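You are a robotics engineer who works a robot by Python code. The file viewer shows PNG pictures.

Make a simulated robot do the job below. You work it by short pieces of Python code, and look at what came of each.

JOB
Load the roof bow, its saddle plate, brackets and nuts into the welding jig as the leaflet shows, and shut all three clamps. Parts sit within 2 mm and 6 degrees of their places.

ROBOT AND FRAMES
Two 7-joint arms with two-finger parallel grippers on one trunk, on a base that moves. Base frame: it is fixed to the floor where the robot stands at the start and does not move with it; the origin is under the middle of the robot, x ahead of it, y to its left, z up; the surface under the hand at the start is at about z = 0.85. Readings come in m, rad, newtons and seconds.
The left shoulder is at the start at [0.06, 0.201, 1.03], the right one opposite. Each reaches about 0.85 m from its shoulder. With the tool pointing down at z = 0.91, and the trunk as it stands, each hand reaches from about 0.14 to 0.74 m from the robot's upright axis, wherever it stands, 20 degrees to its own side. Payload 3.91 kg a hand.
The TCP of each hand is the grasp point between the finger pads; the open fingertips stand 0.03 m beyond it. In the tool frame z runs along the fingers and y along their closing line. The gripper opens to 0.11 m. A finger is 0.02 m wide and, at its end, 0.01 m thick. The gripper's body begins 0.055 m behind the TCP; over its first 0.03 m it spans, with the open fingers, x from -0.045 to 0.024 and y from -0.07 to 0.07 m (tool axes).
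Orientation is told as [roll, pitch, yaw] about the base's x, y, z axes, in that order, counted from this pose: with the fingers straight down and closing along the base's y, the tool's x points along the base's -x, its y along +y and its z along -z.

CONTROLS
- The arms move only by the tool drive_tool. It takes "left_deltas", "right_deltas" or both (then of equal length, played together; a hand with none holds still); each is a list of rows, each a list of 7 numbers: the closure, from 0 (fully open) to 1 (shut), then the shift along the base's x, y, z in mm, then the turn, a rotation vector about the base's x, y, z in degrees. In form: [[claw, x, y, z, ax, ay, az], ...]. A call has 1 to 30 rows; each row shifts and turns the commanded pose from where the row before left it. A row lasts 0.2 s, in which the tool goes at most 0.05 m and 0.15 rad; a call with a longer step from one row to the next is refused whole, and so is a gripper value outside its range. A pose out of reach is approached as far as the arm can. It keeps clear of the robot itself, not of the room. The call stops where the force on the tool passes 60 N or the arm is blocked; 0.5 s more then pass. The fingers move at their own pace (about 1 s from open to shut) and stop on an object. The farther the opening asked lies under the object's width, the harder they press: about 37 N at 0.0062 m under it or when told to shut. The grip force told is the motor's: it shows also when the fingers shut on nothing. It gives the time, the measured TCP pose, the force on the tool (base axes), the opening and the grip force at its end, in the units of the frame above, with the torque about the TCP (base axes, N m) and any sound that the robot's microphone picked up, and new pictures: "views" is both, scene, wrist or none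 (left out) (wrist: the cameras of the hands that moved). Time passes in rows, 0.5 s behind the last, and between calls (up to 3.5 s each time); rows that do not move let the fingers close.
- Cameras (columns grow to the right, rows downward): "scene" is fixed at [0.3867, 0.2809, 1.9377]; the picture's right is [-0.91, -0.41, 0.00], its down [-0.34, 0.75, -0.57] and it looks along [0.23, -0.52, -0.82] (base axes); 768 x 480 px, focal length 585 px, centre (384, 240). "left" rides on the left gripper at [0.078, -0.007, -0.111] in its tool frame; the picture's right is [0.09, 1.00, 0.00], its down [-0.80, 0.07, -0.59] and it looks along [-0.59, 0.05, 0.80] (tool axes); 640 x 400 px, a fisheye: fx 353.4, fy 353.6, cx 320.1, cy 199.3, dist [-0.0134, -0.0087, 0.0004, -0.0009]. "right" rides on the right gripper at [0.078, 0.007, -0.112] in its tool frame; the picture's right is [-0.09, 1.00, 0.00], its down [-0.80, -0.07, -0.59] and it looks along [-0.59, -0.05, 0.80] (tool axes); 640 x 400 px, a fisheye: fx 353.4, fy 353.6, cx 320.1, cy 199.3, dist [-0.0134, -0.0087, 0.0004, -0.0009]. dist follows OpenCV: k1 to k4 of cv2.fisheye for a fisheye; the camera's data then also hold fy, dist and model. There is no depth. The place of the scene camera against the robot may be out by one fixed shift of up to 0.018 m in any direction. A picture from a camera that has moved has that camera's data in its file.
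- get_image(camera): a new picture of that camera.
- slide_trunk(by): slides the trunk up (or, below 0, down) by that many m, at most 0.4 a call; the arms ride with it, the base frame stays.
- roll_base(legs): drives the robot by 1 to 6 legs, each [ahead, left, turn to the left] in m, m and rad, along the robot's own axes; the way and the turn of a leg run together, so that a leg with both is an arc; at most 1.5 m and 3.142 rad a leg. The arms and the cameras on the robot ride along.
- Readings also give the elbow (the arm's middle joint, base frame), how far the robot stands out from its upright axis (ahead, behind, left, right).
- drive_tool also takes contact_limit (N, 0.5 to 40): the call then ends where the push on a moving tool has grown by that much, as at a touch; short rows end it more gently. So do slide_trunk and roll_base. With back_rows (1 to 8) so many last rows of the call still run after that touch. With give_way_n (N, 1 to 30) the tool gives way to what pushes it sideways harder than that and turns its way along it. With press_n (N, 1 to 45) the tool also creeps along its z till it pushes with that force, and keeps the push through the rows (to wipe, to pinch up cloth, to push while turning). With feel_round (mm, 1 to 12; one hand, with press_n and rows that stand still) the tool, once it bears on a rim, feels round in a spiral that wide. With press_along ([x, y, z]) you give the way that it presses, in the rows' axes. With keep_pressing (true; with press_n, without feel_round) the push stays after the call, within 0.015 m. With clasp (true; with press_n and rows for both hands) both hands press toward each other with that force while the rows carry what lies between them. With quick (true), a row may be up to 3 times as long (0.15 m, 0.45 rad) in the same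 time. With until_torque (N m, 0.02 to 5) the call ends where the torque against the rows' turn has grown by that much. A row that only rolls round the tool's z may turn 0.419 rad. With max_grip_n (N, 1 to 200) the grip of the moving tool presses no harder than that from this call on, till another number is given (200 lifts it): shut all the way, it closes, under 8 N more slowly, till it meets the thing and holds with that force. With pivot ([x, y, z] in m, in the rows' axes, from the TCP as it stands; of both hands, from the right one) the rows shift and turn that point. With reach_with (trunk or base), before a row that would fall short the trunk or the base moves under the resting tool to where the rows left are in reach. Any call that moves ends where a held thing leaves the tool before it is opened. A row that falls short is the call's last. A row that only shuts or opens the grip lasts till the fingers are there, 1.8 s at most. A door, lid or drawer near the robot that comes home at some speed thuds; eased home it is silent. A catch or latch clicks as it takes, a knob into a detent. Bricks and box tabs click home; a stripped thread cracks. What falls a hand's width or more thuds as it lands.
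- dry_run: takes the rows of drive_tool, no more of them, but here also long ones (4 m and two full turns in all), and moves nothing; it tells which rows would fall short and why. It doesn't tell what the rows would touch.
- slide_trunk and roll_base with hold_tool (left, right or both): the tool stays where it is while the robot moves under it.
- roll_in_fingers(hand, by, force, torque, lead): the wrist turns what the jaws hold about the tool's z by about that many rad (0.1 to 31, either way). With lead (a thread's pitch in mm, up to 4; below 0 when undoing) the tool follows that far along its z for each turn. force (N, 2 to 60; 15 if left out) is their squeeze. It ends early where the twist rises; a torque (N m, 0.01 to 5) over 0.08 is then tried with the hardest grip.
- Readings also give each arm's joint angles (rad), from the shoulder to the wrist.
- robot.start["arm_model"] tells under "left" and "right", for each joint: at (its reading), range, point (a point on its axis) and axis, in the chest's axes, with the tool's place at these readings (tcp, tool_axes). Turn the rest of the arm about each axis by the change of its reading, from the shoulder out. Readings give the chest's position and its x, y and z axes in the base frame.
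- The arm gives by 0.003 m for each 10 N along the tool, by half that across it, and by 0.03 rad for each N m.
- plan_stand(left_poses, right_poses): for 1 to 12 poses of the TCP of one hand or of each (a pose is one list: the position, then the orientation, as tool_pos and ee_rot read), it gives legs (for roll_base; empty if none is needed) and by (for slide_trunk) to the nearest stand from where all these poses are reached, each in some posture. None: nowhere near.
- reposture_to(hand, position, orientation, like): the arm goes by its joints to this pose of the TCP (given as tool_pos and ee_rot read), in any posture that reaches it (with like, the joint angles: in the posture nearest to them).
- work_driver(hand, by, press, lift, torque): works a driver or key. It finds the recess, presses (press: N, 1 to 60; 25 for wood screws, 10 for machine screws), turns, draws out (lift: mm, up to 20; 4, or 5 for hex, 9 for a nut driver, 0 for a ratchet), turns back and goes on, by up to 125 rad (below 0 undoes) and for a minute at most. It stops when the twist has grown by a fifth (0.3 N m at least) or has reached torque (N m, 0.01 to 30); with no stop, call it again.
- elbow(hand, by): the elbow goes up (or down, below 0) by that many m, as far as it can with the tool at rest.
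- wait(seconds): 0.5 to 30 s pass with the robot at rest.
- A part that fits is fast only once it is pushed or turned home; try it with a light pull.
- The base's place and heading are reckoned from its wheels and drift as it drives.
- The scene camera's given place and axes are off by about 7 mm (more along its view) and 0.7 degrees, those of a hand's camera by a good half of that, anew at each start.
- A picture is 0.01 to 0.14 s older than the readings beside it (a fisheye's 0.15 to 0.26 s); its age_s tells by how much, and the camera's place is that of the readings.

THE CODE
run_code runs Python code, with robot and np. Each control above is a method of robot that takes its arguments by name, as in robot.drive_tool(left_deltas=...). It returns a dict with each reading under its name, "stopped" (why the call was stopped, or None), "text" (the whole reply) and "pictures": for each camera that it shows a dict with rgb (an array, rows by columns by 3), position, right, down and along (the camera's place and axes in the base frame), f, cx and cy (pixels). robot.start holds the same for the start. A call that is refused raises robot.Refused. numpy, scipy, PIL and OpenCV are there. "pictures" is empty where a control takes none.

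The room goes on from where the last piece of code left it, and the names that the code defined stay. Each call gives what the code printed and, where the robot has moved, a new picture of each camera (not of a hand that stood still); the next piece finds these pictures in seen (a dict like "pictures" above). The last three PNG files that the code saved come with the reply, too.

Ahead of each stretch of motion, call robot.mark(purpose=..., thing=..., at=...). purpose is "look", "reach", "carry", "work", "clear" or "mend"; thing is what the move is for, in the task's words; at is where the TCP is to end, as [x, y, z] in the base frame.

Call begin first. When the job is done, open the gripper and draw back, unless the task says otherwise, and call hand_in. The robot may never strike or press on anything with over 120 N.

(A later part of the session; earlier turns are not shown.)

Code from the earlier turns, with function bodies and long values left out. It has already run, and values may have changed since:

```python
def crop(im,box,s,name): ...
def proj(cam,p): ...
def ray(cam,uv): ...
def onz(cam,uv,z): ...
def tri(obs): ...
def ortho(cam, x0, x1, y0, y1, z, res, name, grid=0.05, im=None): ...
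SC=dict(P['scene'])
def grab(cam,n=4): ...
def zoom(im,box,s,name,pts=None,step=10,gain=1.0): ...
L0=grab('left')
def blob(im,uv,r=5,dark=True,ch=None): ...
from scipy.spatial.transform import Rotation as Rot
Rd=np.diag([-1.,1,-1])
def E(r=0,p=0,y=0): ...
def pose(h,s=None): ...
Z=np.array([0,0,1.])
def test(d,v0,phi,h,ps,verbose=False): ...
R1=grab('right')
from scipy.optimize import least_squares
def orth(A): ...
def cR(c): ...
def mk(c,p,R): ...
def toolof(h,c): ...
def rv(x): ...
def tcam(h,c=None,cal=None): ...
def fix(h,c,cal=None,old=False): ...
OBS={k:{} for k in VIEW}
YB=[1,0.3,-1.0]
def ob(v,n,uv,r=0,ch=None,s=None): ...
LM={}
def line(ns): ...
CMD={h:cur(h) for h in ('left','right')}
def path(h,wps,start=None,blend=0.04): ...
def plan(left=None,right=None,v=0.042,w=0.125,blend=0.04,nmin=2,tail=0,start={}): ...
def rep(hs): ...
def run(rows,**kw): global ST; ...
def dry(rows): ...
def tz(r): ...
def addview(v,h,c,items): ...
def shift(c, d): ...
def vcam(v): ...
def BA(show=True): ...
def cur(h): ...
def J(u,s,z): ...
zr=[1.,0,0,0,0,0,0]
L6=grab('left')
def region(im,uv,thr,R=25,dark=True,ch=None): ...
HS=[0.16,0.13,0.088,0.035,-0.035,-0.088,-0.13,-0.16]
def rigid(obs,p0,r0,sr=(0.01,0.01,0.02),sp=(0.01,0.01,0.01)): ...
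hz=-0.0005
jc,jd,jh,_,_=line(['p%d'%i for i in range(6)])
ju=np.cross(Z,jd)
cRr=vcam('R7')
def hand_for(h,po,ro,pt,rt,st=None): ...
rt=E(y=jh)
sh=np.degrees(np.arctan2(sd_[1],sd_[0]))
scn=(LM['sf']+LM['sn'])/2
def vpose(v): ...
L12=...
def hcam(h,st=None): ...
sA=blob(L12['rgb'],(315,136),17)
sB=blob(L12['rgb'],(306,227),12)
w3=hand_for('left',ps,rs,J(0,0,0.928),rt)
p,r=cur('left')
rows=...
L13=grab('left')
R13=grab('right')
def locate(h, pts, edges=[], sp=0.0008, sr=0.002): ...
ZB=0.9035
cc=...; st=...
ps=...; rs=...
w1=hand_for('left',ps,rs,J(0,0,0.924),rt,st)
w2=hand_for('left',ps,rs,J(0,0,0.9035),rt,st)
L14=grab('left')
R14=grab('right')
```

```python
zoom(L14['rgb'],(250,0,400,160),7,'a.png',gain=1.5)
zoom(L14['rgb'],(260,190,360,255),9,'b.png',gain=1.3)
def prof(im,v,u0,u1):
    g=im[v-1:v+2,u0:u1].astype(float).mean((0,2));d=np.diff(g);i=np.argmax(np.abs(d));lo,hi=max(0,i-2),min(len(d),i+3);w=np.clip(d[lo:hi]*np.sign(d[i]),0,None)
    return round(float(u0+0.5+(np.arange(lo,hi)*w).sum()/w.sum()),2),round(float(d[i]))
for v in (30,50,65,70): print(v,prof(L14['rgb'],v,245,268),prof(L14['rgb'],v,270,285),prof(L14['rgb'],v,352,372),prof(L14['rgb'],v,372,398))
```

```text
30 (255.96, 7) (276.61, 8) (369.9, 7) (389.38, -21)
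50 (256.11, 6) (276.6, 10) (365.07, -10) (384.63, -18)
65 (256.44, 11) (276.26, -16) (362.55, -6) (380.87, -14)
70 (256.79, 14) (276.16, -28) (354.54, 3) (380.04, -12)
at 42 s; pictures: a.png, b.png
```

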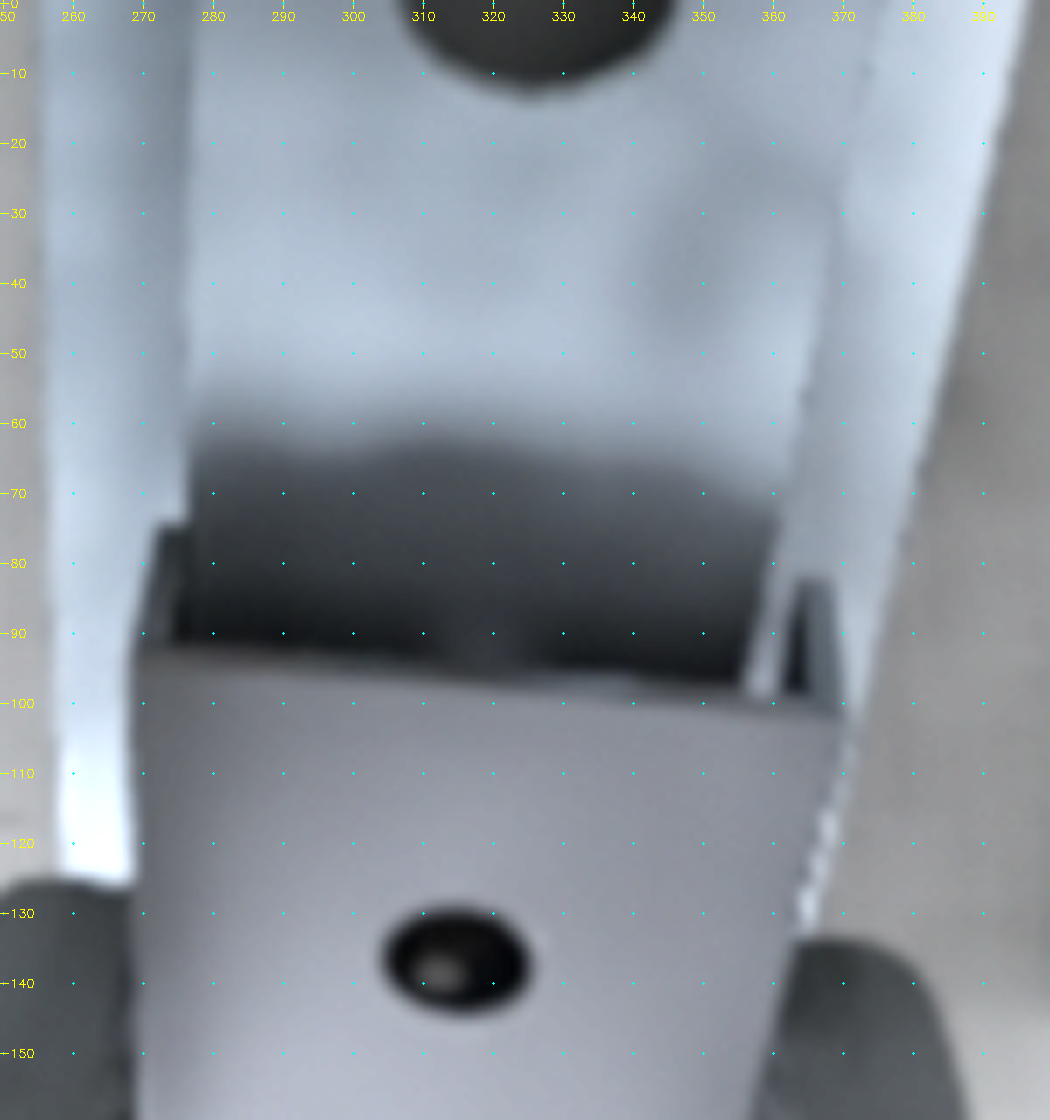

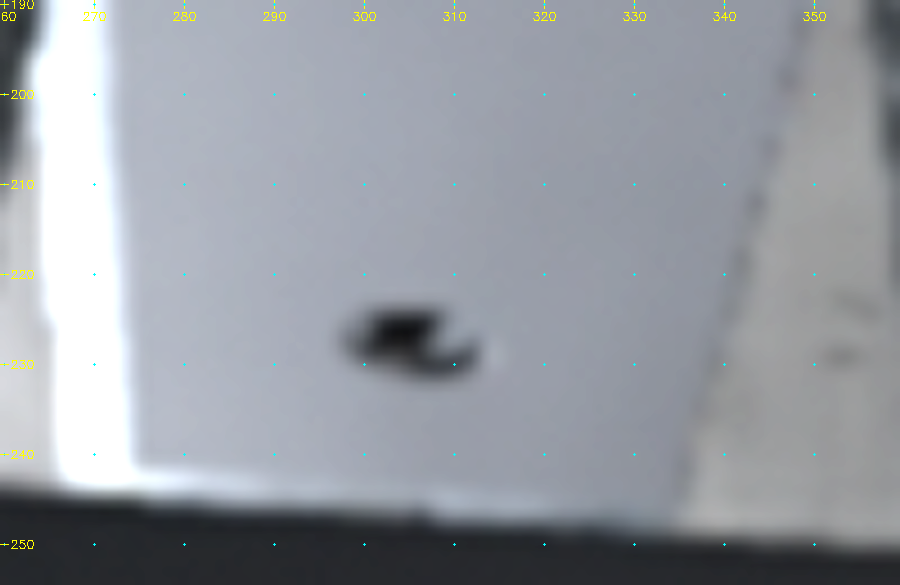

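```python
CMD['left']=cur('left')
def jrow(c,u,s,z): return [c,*[float(x) for x in (u*ju+s*jd+z*Z)],0,0,0]
run({'left_deltas':[jrow(1,-0.85,-0.3,0),jrow(1,0,0,-1.5),jrow(1,0,0,-2),jrow(1,0,0,-2.5),jrow(1,0,0,-3),jrow(1,0,0,-3),jrow(1,0,0,-2.5),jrow(1,0,0,-1.5)]},contact_limit=8)
L15=grab('left');R15=grab('right')
zoom(L15['rgb'],(250,0,400,260),4,'a.png',gain=1.5)
zoom(R15['rgb'],(520,50,640,170),8,'b.png',[proj(cRr,J(u,0.055,0.9055)) for u in (-0.0184,0.0184)],gain=1.3)
```

```text
t 43.2 stopped stopped in row 5 (left hand): the force on the tool changed by as much as was asked; the commanded pose now lies on the row's line, as far along as the tool got
  > left joints allow a turn about the tool's z of: [2.618, -4.363]
  > stopped in row 5 (left hand): the force on the tool changed by as much as was asked; the commanded pose now lies on the row's line, as far along as the tool got
left pos [ 0.6088 -0.5979  0.9397] rpy [ -0.17 -18.32 -99.52] | cmd [ 0.6091 -0.5983  0.9233] [  -0.1   -18.31 -100.15] | read [0.609, -0.5983, 0.9397]
   F [-0.9, 0.2, 1.1] T [-0.02, 0.01, 0.05] gap 0.0368 grip 37.1 elbow [0.495, -0.2743, 1.2617] q [-0.518, 0.958, 0.087, 1.257, -0.168, 0.904, -0.73]
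at 43 s; pictures: scene, a.png, b.png
```

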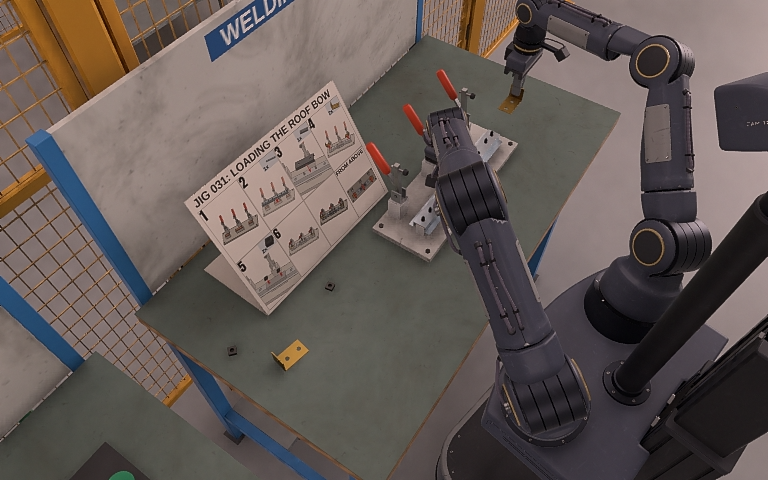

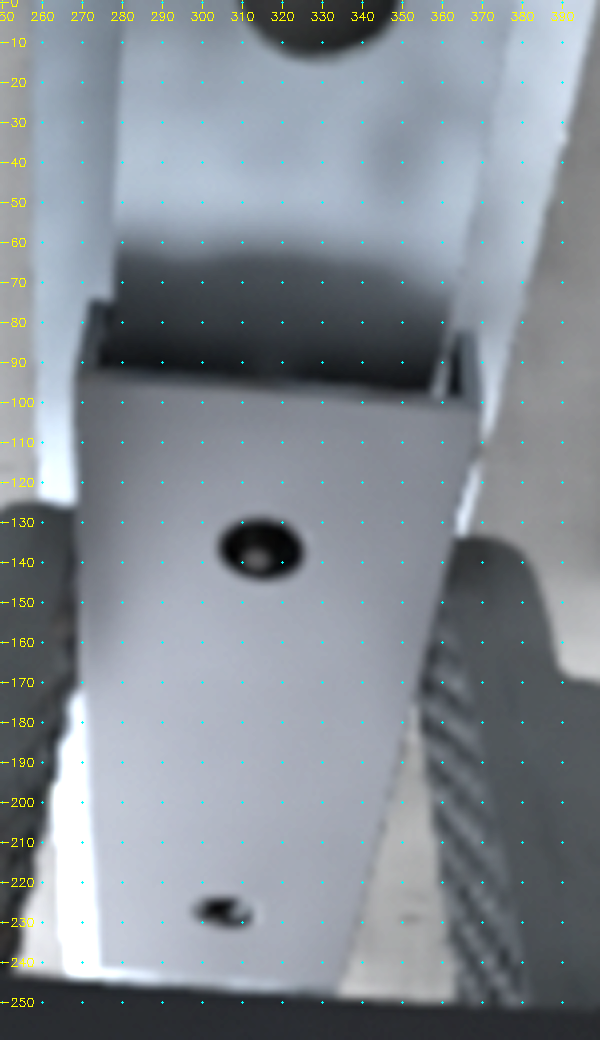

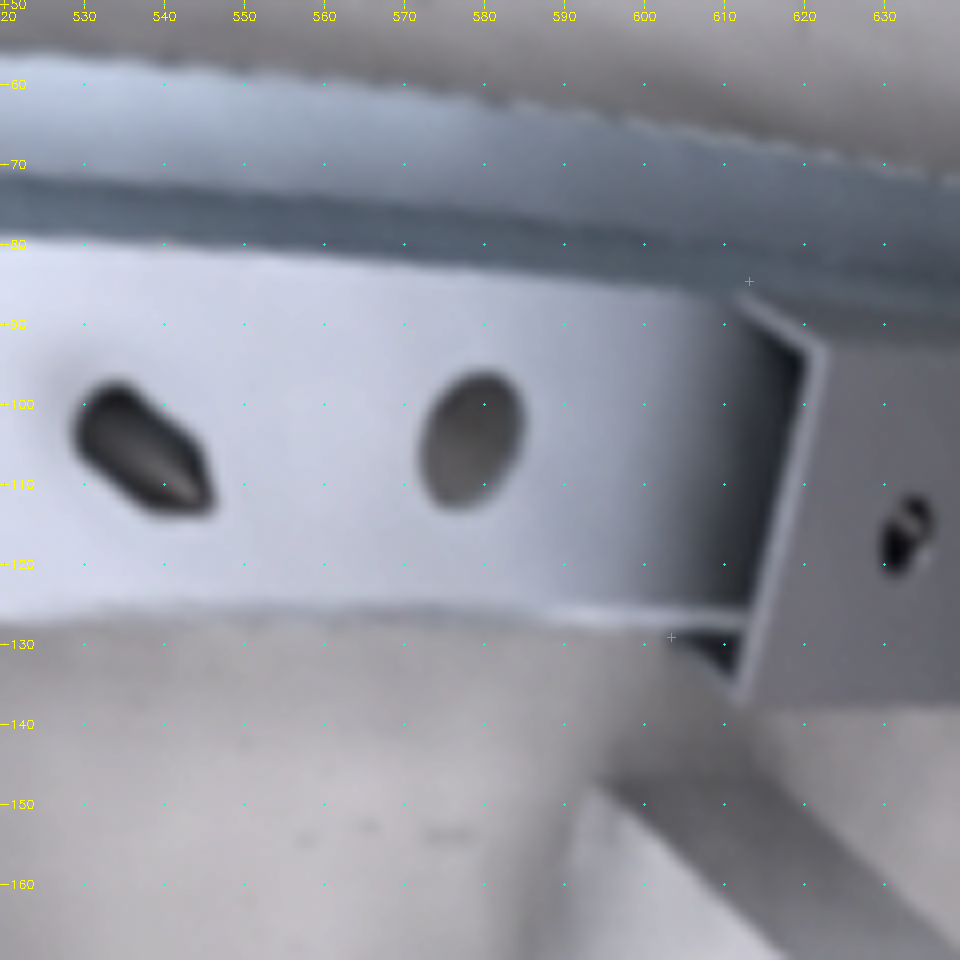

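```python
CMD['left']=cur('left')
r2=jrow(1,-0.35,0,-0.5);r2[6]=-0.5
run({'left_deltas':[jrow(1,0,0,2.5),r2]})
L16=grab('left');R16=grab('right')
zoom(L16['rgb'],(250,40,400,260),5,'a.png',gain=1.5)
zoom(R16['rgb'],(570,70,640,150),12,'b.png',[proj(cRr,J(u,0.055,z)) for u in (-0.0184,0.0184) for z in (0.9035,0.9055,0.919)],gain=1.3)
for v in (30,50,65,70): print(v,prof(L16['rgb'],v,245,268),prof(L16['rgb'],v,270,285),prof(L16['rgb'],v,358,372),prof(L16['rgb'],v,374,398))
```

```text
t 44.6 stopped None
  > left joints allow a turn about the tool's z of: [2.618, -4.363]
left pos [ 0.6099 -0.5966  0.9401] rpy [  -0.26  -18.1  -100.05] | cmd [ 0.6084 -0.5979  0.9417] [  -0.17  -18.32 -100.02] | read [0.6096, -0.5975, 0.9401]
   F [0.3, -0.2, -1.2] T [0.04, 0.02, 0.02] gap 0.0368 grip 36.7 elbow [0.4954, -0.2717, 1.2598] q [-0.515, 0.956, 0.091, 1.255, -0.168, 0.915, -0.74]
30 (259.93, 3) (280.28, 13) (360.57, 2) (391.14, -19)
50 (259.73, 6) (279.95, 3) (367.2, -4) (386.33, -15)
65 (259.91, 6) (279.39, -19) (359.34, 3) (382.78, -14)
70 (259.87, 10) (279.29, -23) (363.5, 8) (381.49, -13)
at 45 s; pictures: scene, a.png, b.png
```

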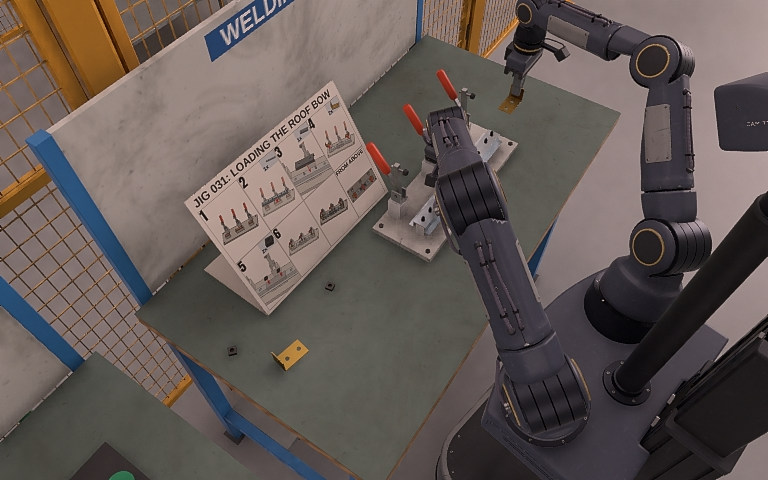

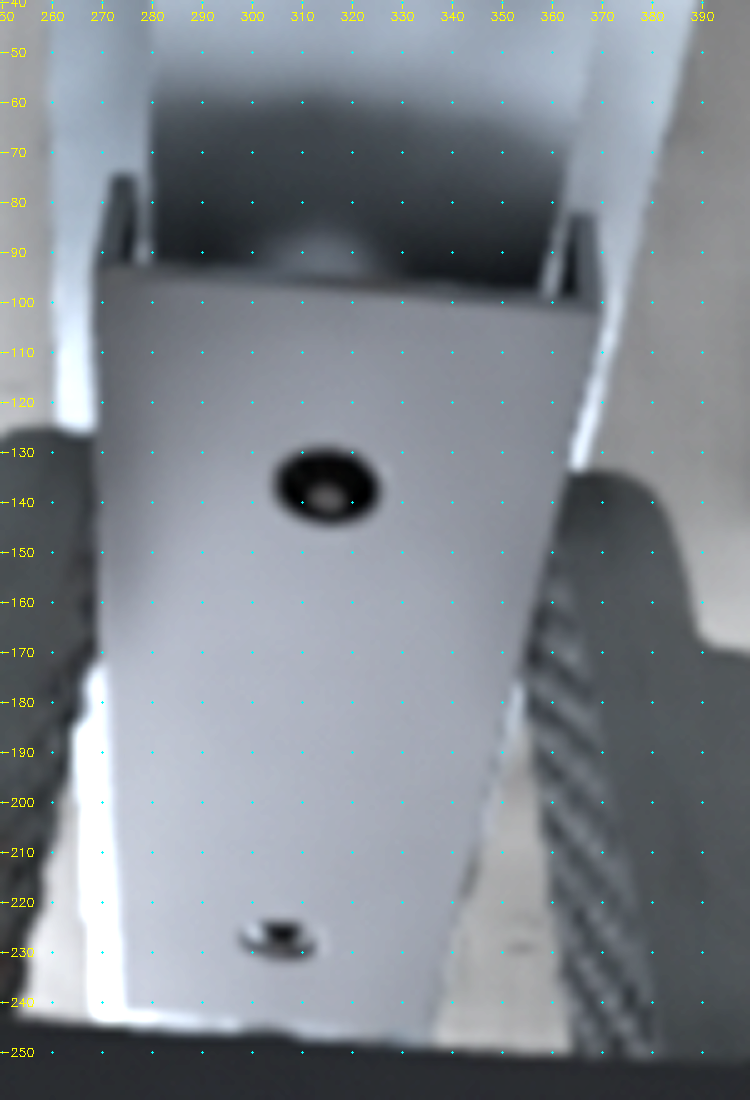

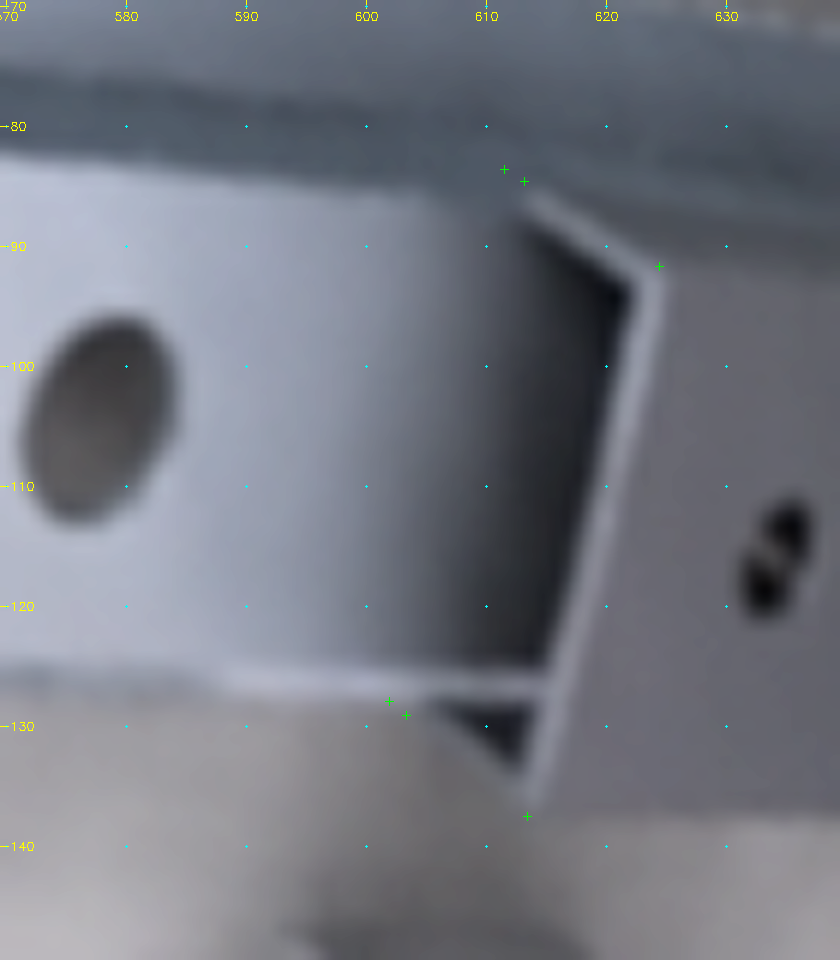

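```python
CMD['left']=cur('left')
run({'left_deltas':[jrow(1,0,0.3,-1.5),jrow(1,0,0,-2),jrow(1,0,0,-2.5),jrow(1,0,0,-3),jrow(1,0,0,-3),jrow(1,0,0,-3),jrow(1,0,0,-2),jrow(1,0,0,-1.5)]},contact_limit=8)
L17=grab('left');R17=grab('right')
zoom(L17['rgb'],(250,40,400,260),5,'a.png',gain=1.5)
zoom(R17['rgb'],(570,70,640,150),12,'b.png',[proj(cRr,J(u,0.055,z)) for u in (-0.0184,0.0184) for z in (0.9035,0.9055,0.919)],gain=1.3)
```

```text
t 46.8 stopped stopped in row 8 (left hand): the force on the tool changed by as much as was asked; the commanded pose now lies on the row's line, as far along as the tool got
  > left joints allow a turn about the tool's z of: [2.618, -4.363]
  > stopped in row 8 (left hand): the force on the tool changed by as much as was asked; the commanded pose now lies on the row's line, as far along as the tool got
left pos [ 0.6099 -0.5972  0.9278] rpy [  -0.06  -18.26 -100.25] | cmd [ 0.6099 -0.5969  0.9216] [  -0.26  -18.1  -100.05] | read [0.6107, -0.5969, 0.9277]
   F [-1.4, 1.0, 0.0] T [-0.05, 0.01, 0.0] gap 0.0368 grip 36.2 elbow [0.4968, -0.2775, 1.2562] q [-0.51, 0.974, 0.089, 1.267, -0.173, 0.881, -0.74]
at 47 s; pictures: scene, left, a.png, b.png
```

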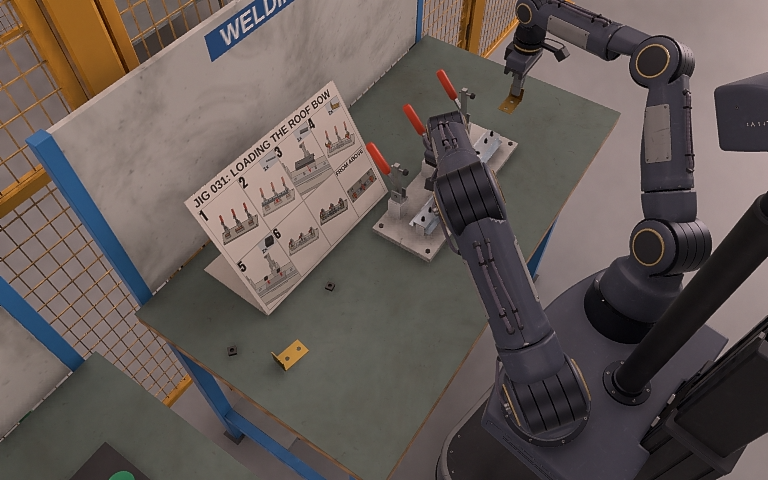

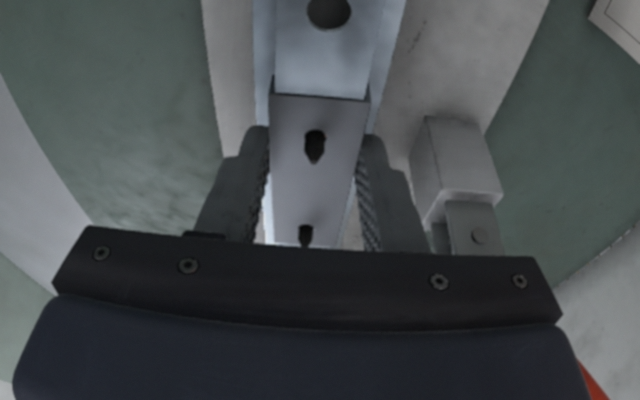

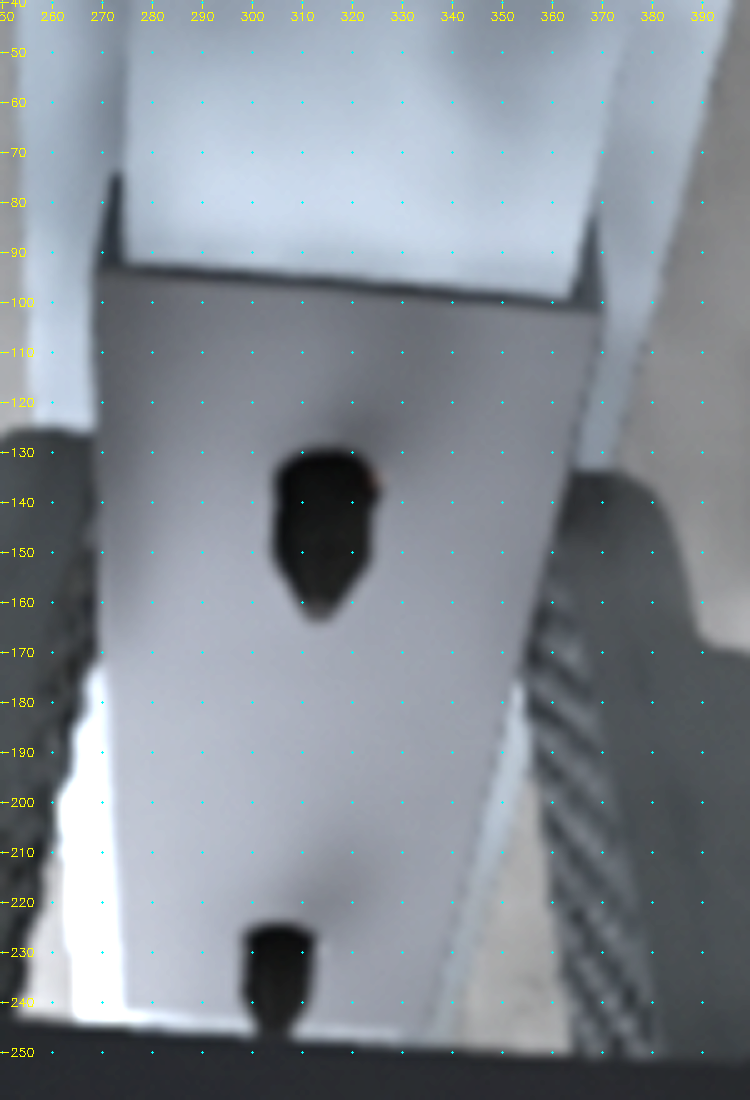

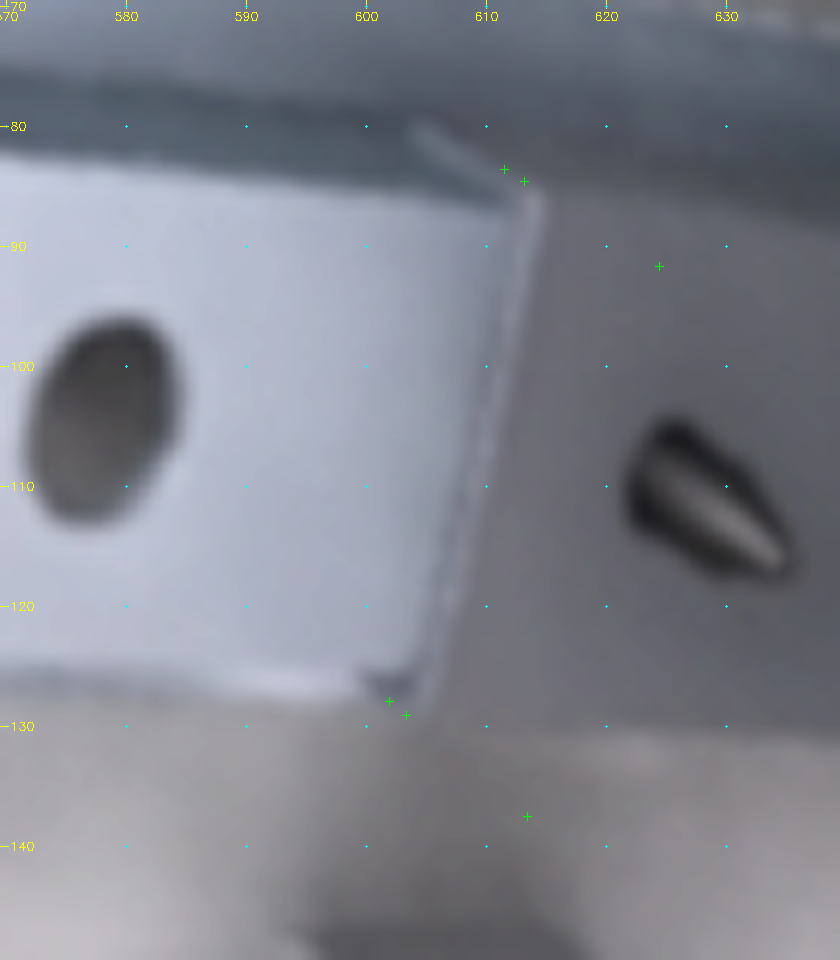

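```python
zoom(R1['rgb'][::-1,::-1],(0,125,110,205),11,'a.png',step=200,gain=1.3)
zoom(L6['rgb'][::-1,::-1],(50,120,150,200),11,'b.png',step=200,gain=1.4)
S17=grab('scene')
print([np.round(blob(S17['rgb'],OBS['S'][n][0],4,ch=YB)-OBS['S'][n][0],2) for n in ('A1','A2')])
zoom(R17['rgb'],(295,80,450,180),8,'c.png',gain=1.2)
```

```text
[array([-0.  ,  0.01]), array([-0.,  0.])]
at 47 s; pictures: a.png, b.png, c.png
```

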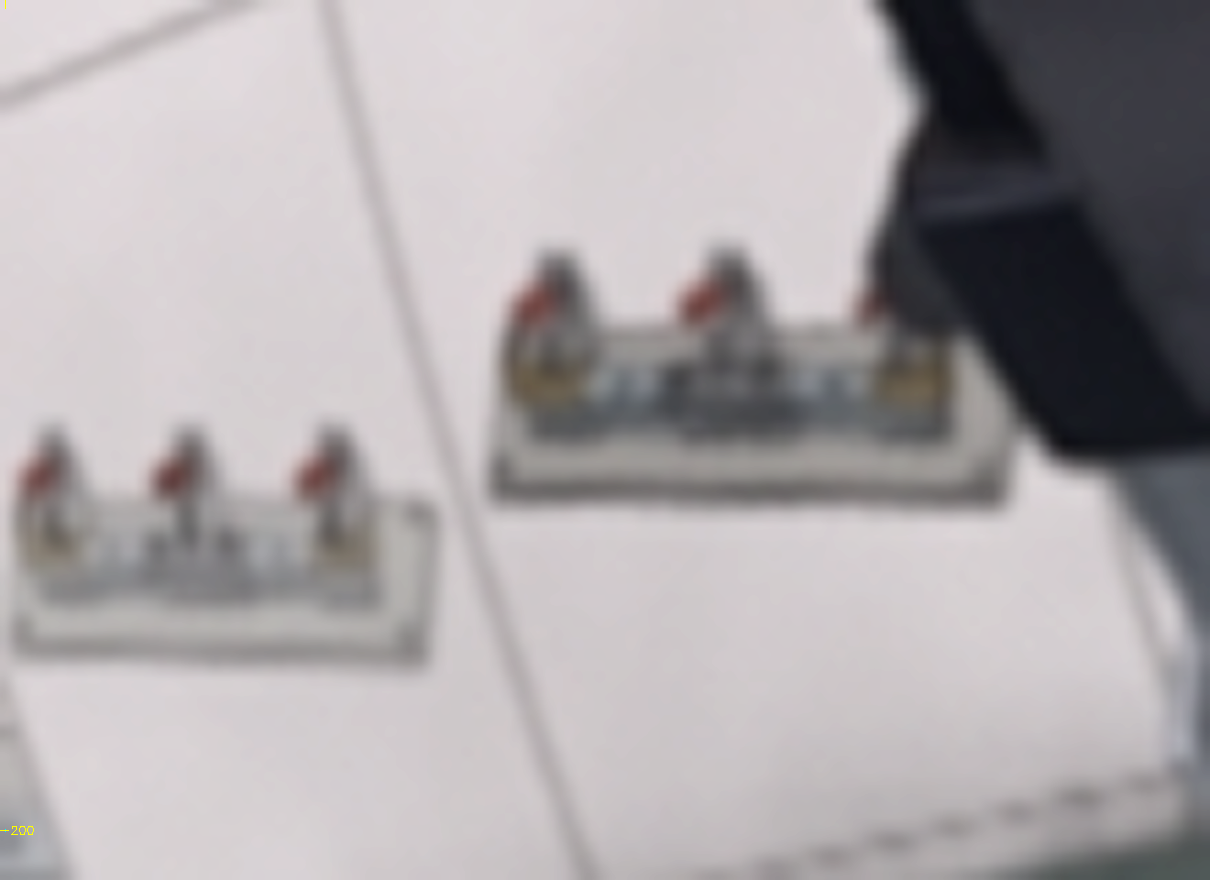

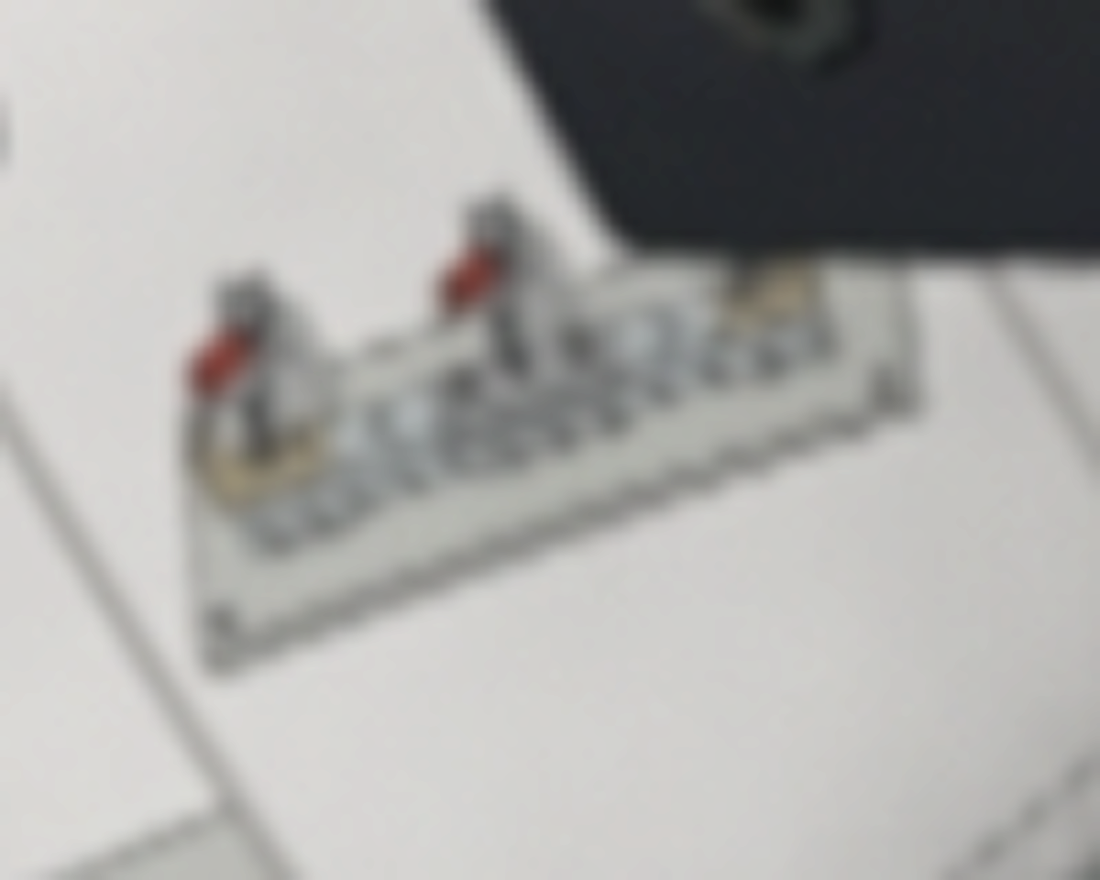

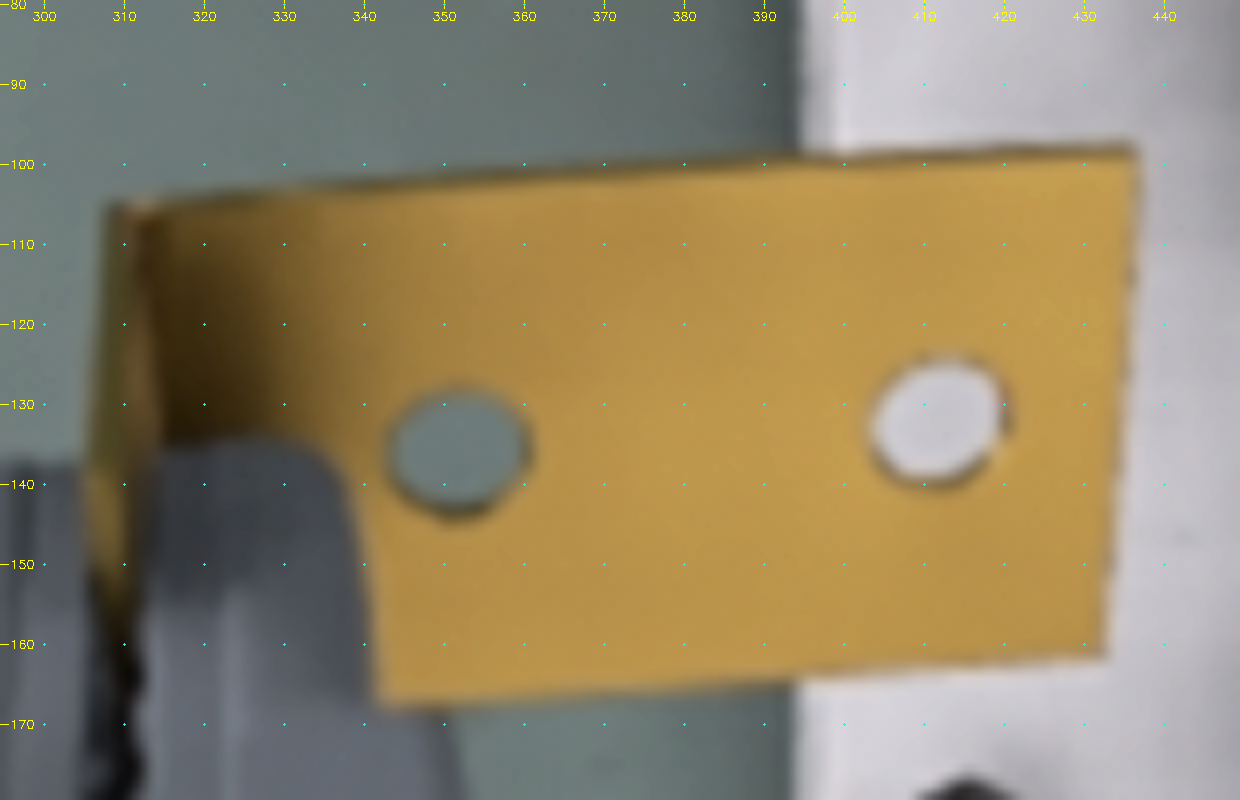

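```python
ZB=0.9043
cS=fix('scene',SC)
jc,jd,jh,_,_=line(['p%d'%i for i in range(6)]);jd[2]=0;ju=np.cross(Z,jd);rt=E(y=jh)
cc,stR=locate('right',[(LM[n],blob(R17['rgb'],OBS['R7'][n][0],r),0.3) for n,r in (('boltFR',13),('boltBR',11))]+[(J(0,0.088,ZB-0.0005),blob(R17['rgb'],(578,105),13),0.5)])
pB,rB=rigid([(cc,(0.015,0,0),(351.8,136.3),0.3),(cc,(-0.015,0,0),(411.9,132.5),0.3),(cS,(0.015,0,-0.001),(511.5,101.3),0.4),(cS,(-0.015,0,-0.001),(505.6,108),0.4)],stR[0]-0.034*jd-0.0455*Z,rt,sr=(0.005,0.005,0.005),sp=(0.003,0.002,0.001))
print(pB-stR[0])
w1=hand_for('right',pB,rB,J(0,0.155,0.94),rt,stR);w2=hand_for('right',pB,rB,J(0,0.145,0.927),rt,stR)
dA=LM['A2']-LM['A1'];dA/=np.linalg.norm(dA);hA=np.degrees(np.arctan2(dA[1],dA[0]))
rA=E(0,0,hA+90);gA=LM['A1']-0.019*dA;gA[2]=0.8975
p,r=cur('left')
a=plan(left=[(p+[0,0.012,0.05],r,0.5),(J(-0.04,-0.12,1.0),r,0.5),([0.67,-0.25,1.0],E(0,-8,-55),0.65),(gA+[0,0,0.055],rA,0.72)],blend=0.06)['left_deltas']
for x in a[:4]: x[0]=0.5
print([round(x[0],2) for x in a])
b=plan(right=[(*w1,None),(*w2,None)],v=0.015,blend=0.02,start={'right':stR})['right_deltas']
rows={'left_deltas':a,'right_deltas':[zr]*(len(a)-len(b))+b}
dry(rows)
robot.mark(purpose='clear',thing='saddle plate',at=[float(x) for x in p])
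run({'left_deltas':[[0.5,0,0,0,0,0,0]]})
robot.mark(purpose='carry',thing='bracket to the far pins (left hand goes for the second bracket)',at=[float(x) for x in w2[0]-0.021*Z])
run(rows)
L18=grab('left');R18=grab('right');S18=grab('scene')
zoom(S18['rgb'],(400,90,530,250),7,'c.png',[proj(cS,J(0,s,0.927)) for s in HS[:2]],gain=1.2)
```

```text
locate d [-0.   0.4 -1.2 -0.5  0.7 -0.3] res/s [ 0.3  0.2  0.2 -0.6 -1.1  0.2]
res [[-0.2, 0.1], [0.2, -0.1], [-0.2, 0.0], [0.2, 0.1]]
pose [ 0.5621 -0.862   0.9441] u,s mm [ -0.88 239.61] rpy [  0.     0.   -99.98] sd [0.3 0.1 0.5 5.  4.8 4.2]
[ 0.0059  0.0331 -0.0461]
[0.5, 0.5, 0.5, 0.5, 0.52, 0.54, 0.56, 0.59, 0.61, 0.63, 0.65, 0.67, 0.68, 0.69, 0.71, 0.72, 0.72]
rows 17 every row is in reach
t 47.3 stopped None
  > left_mean force: [-0.6, -0.1, 0.29]
  > right_mean force: [-0.12, -0.04, -0.63]
  > left joints allow a turn about the tool's z of: [2.618, -4.363]
left pos [ 0.6093 -0.597   0.9278] rpy [  -0.11  -18.23 -100.24] | cmd [ 0.6099 -0.5969  0.9216] [  -0.26  -18.1  -100.05] | read [0.6096, -0.597, 0.9275]
   F [-0.1, 0.2, -0.1] T [-0.01, 0.01, 0.01] gap 0.0547 grip 0.0 elbow [0.497, -0.2746, 1.2554] q [-0.51, 0.972, 0.089, 1.269, -0.173, 0.881, -0.74]
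t 51.2 stopped None
  > left joints allow a turn about the tool's z of: [2.793, -4.189]
  > right joints allow a turn about the tool's z of: [4.014, -3.142]
left pos [ 0.7659 -0.0575  0.9529] rpy [  0.05  -0.05 -20.38] | cmd [ 0.7668 -0.0589  0.9463] [ -0.13   0.15 -20.01] | read [0.7662, -0.0579, 0.953]
   F [-0.7, -0.2, 0.0] T [0.03, 0.0, -0.01] gap 0.0307 grip 0.0 elbow [0.4859, -0.078, 1.3014] q [0.11, 0.511, -0.431, 1.412, -0.115, 1.094, -0.436]
right pos [ 0.5738 -0.8002  0.9743] rpy [  0.02   0.25 -10.19] | cmd [ 0.5751 -0.8021  0.9742] [  0.15   0.35 -10.09] | read [0.574, -0.8012, 0.9742]
   F [-0.1, 0.6, -0.3] T [-0.04, 0.02, 0.04] gap 0.0018 grip 37.3 elbow [0.2805, -0.7213, 1.2637] q [0.326, 0.642, 0.323, 1.237, -0.564, 1.307, -0.084]
at 51 s; pictures: scene, right, left, c.png
```

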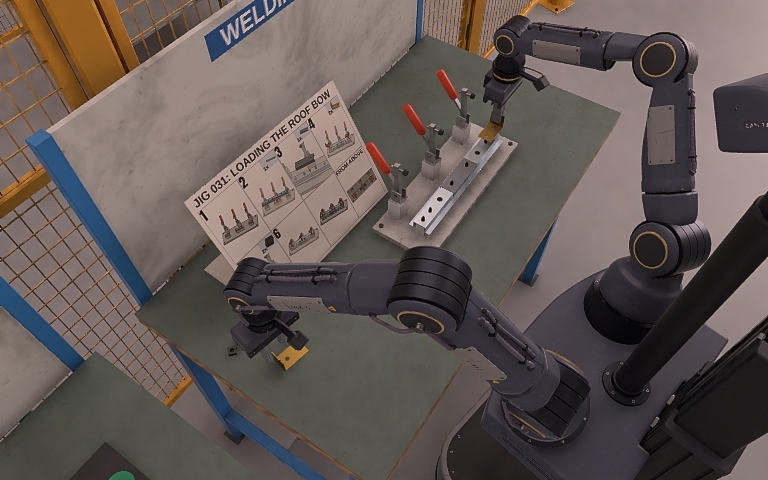

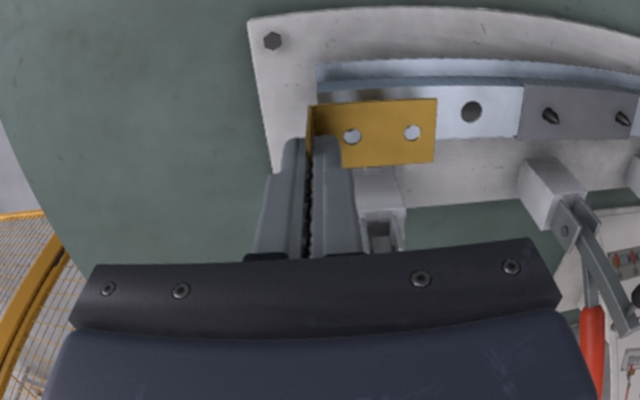

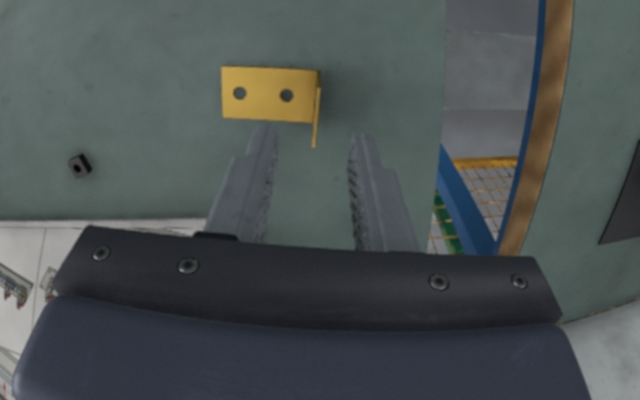

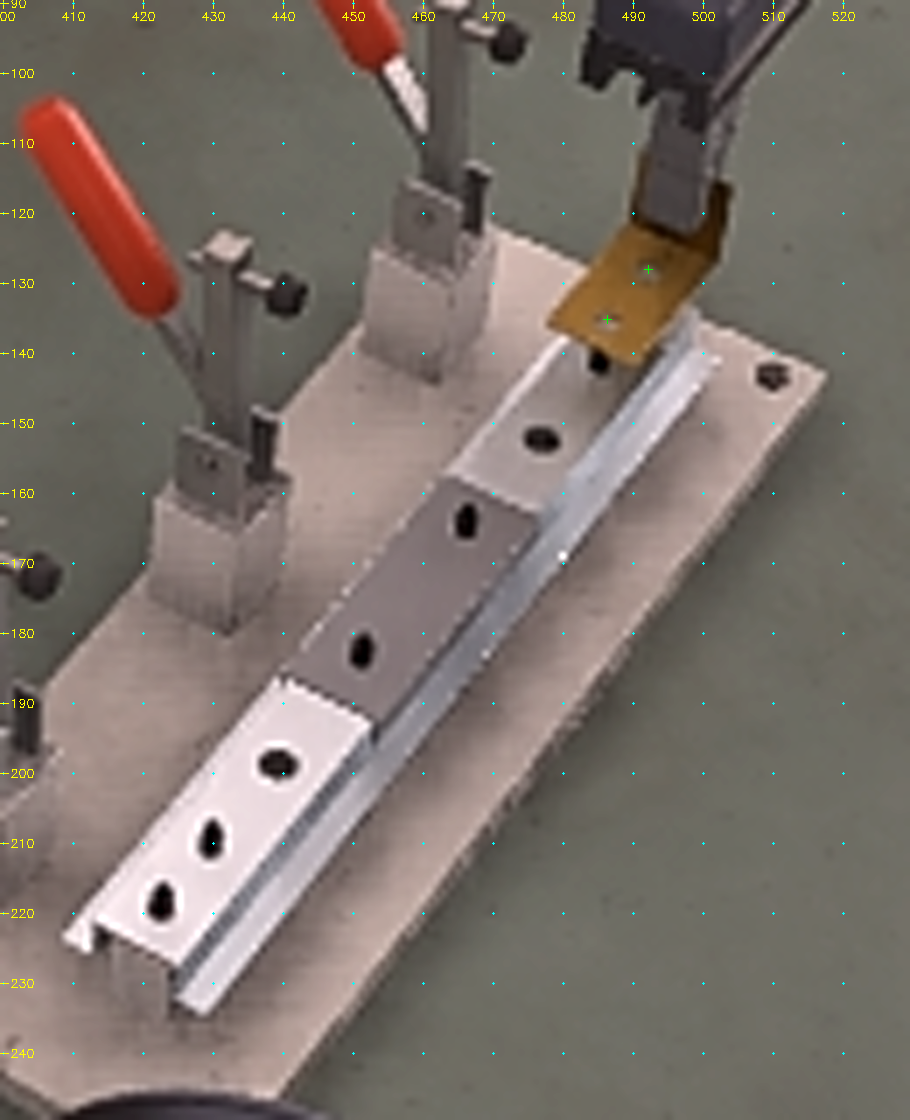

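```python
for h in ('left','right'): CMD[h]=cur(h)
cc,stR=locate('right',[(LM['boltFR'],blob(R18['rgb'],(272,41),14),0.3),(J(0,0.088,ZB-0.0003),blob(R18['rgb'],(471,111),17),0.4)])
pB,rB=rigid([(cc,(0.015,0,0),(351.8,136.3),0.3),(cc,(-0.015,0,0),(411.9,132.5),0.3)],stR[0]-0.034*jd-0.0461*Z,rt,sr=(0.003,0.003,0.005),sp=(0.003,0.002,0.0004))
print(blob(R18['rgb'],(352,136),11,ch=YB),blob(R18['rgb'],(412,133),13,ch=YB))
zoom(R18['rgb'],(295,50,640,180),4,'a.png',proj(cc,np.array([J(0,s,z) for s in (0.035,-0.035) for z in (0.9065,0.92)]+[J(-0.016,0.175,ZB)])),gain=1.2)
addview('L18','left',L18,{'A1':11,'A2':11})
cl,stL=locate('left',[(LM[n],OBS['L18'][n][0],0.4) for n in ('A1','A2')])
zoom(L18['rgb'],(60,145,100,185),14,'b.png',[proj(cl,LM['nB'])],gain=2)
```

```text
locate d [-0.3 -1.1  0.1 -0.6  0.3 -0.3] res/s [-0.2 -0.2 -0.2  0.2]
res [[-0.2, 0.1], [0.2, -0.0]]
pose [ 0.5794 -0.7682  0.9281] u,s mm [  0.05 144.24] rpy [  0.    -0.   -99.94] sd [0.2 0.1 0.4 3.  3.  4.2]
[351.3743 136.2544] [411.6991 132.2883]
A1 [282.4  94. ] [3.8 0.9]
A2 [235.7  91.6] [3.8 1. ]
locate d [-1.4 -1.5 -0.  -0.9  0.8 -0.3] res/s [-0.4  0.2 -0.4 -0.5]
at 51 s; pictures: a.png, b.png
```

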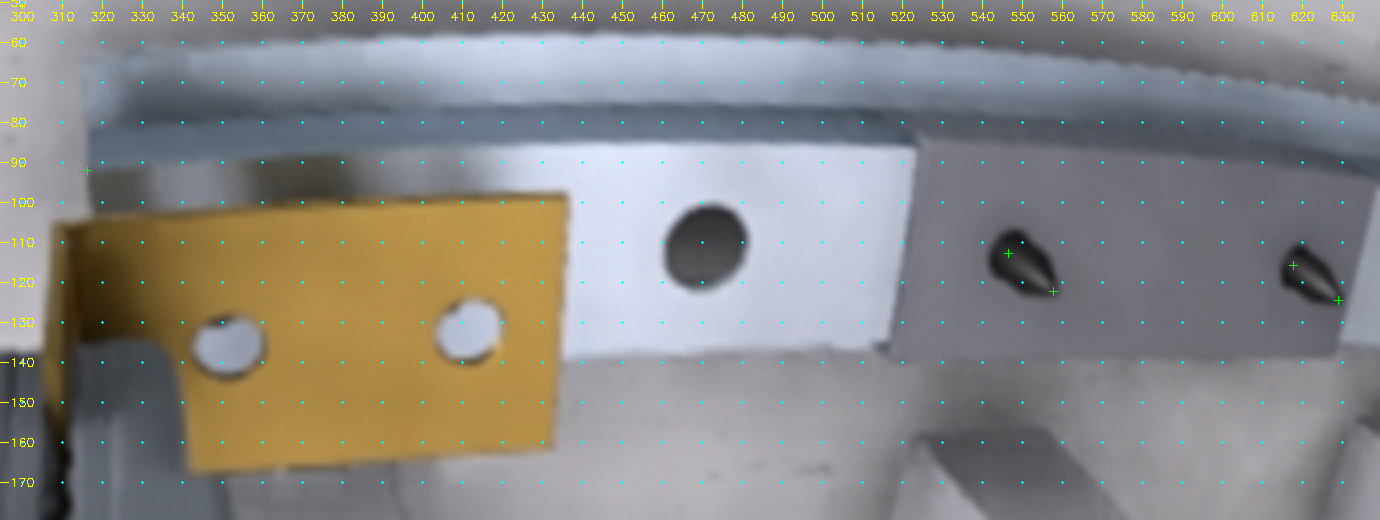

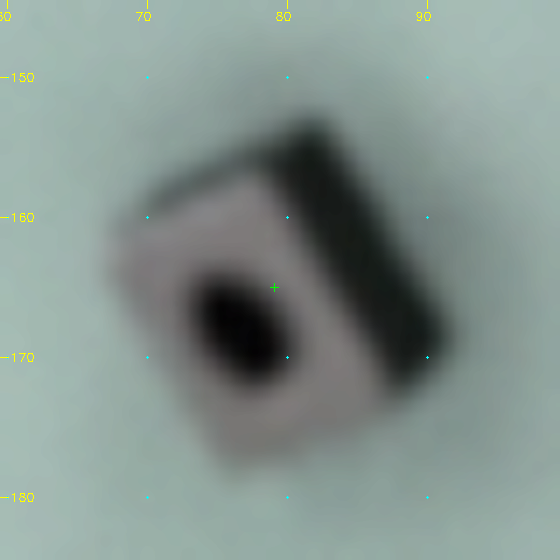

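```python
w1=hand_for('right',pB,rB,J(0,0.145,0.924),rt,stR);w2=hand_for('right',pB,rB,J(0,0.145,0.9035),rt,stR)
run(plan(right=[(*w1,None),(*w2,None)],v=0.0035,blend=0.001,start={'right':stR}),contact_limit=7)
R19=grab('right');S19=grab('scene')
cc,stR=locate('right',[(LM['boltFR'],blob(R19['rgb'],proj(hcam('right'),LM['boltFR']),15),0.3),(J(0,0.088,ZB-0.0003),blob(R19['rgb'],proj(hcam('right'),J(0,0.088,ZB)),18),0.4)])
pB,rB=rigid([(cc,(0.015,0,0),(351.8,136.3),0.3),(cc,(-0.015,0,0),(411.9,132.5),0.3)],stR[0]-0.034*jd-0.0461*Z,rt,sr=(0.003,0.003,0.005),sp=(0.003,0.002,0.0004))
zoom(R19['rgb'],(290,60,510,190),6,'a.png',gain=1.2)
```

```text
t 53.9 stopped stopped in row 10 (right hand): the force on the tool changed by as much as was asked; the commanded pose now lies on the row's line, as far along as the tool got
  > right joints allow a turn about the tool's z of: [4.014, -3.142]
  > stopped in row 10 (right hand): the force on the tool changed by as much as was asked; the commanded pose now lies on the row's line, as far along as the tool got
right pos [ 0.5738 -0.8014  0.953 ] rpy [  0.08   0.19 -10.2 ] | cmd [ 0.5736 -0.801   0.9497] [  0.02   0.25 -10.15] | read [0.5742, -0.8018, 0.9528]
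   F [0.1, 0.4, -0.2] T [-0.01, -0.03, -0.04] gap 0.0018 grip 36.7 elbow [0.2845, -0.7254, 1.256] q [0.339, 0.665, 0.311, 1.264, -0.569, 1.255, -0.08]
locate d [-0.7 -1.   0.3 -0.3  0.5 -0.4] res/s [-0.3 -0.3 -0.   0.3]
res [[-0.1, 0.1], [0.2, -0.1]]
pose [ 0.5791 -0.7693  0.9071] u,s mm [ -0.07 145.32] rpy [ -0.     0.   -99.95] sd [0.2 0.1 0.4 3.  3.  4.2]
at 54 s; pictures: scene, right, a.png
```

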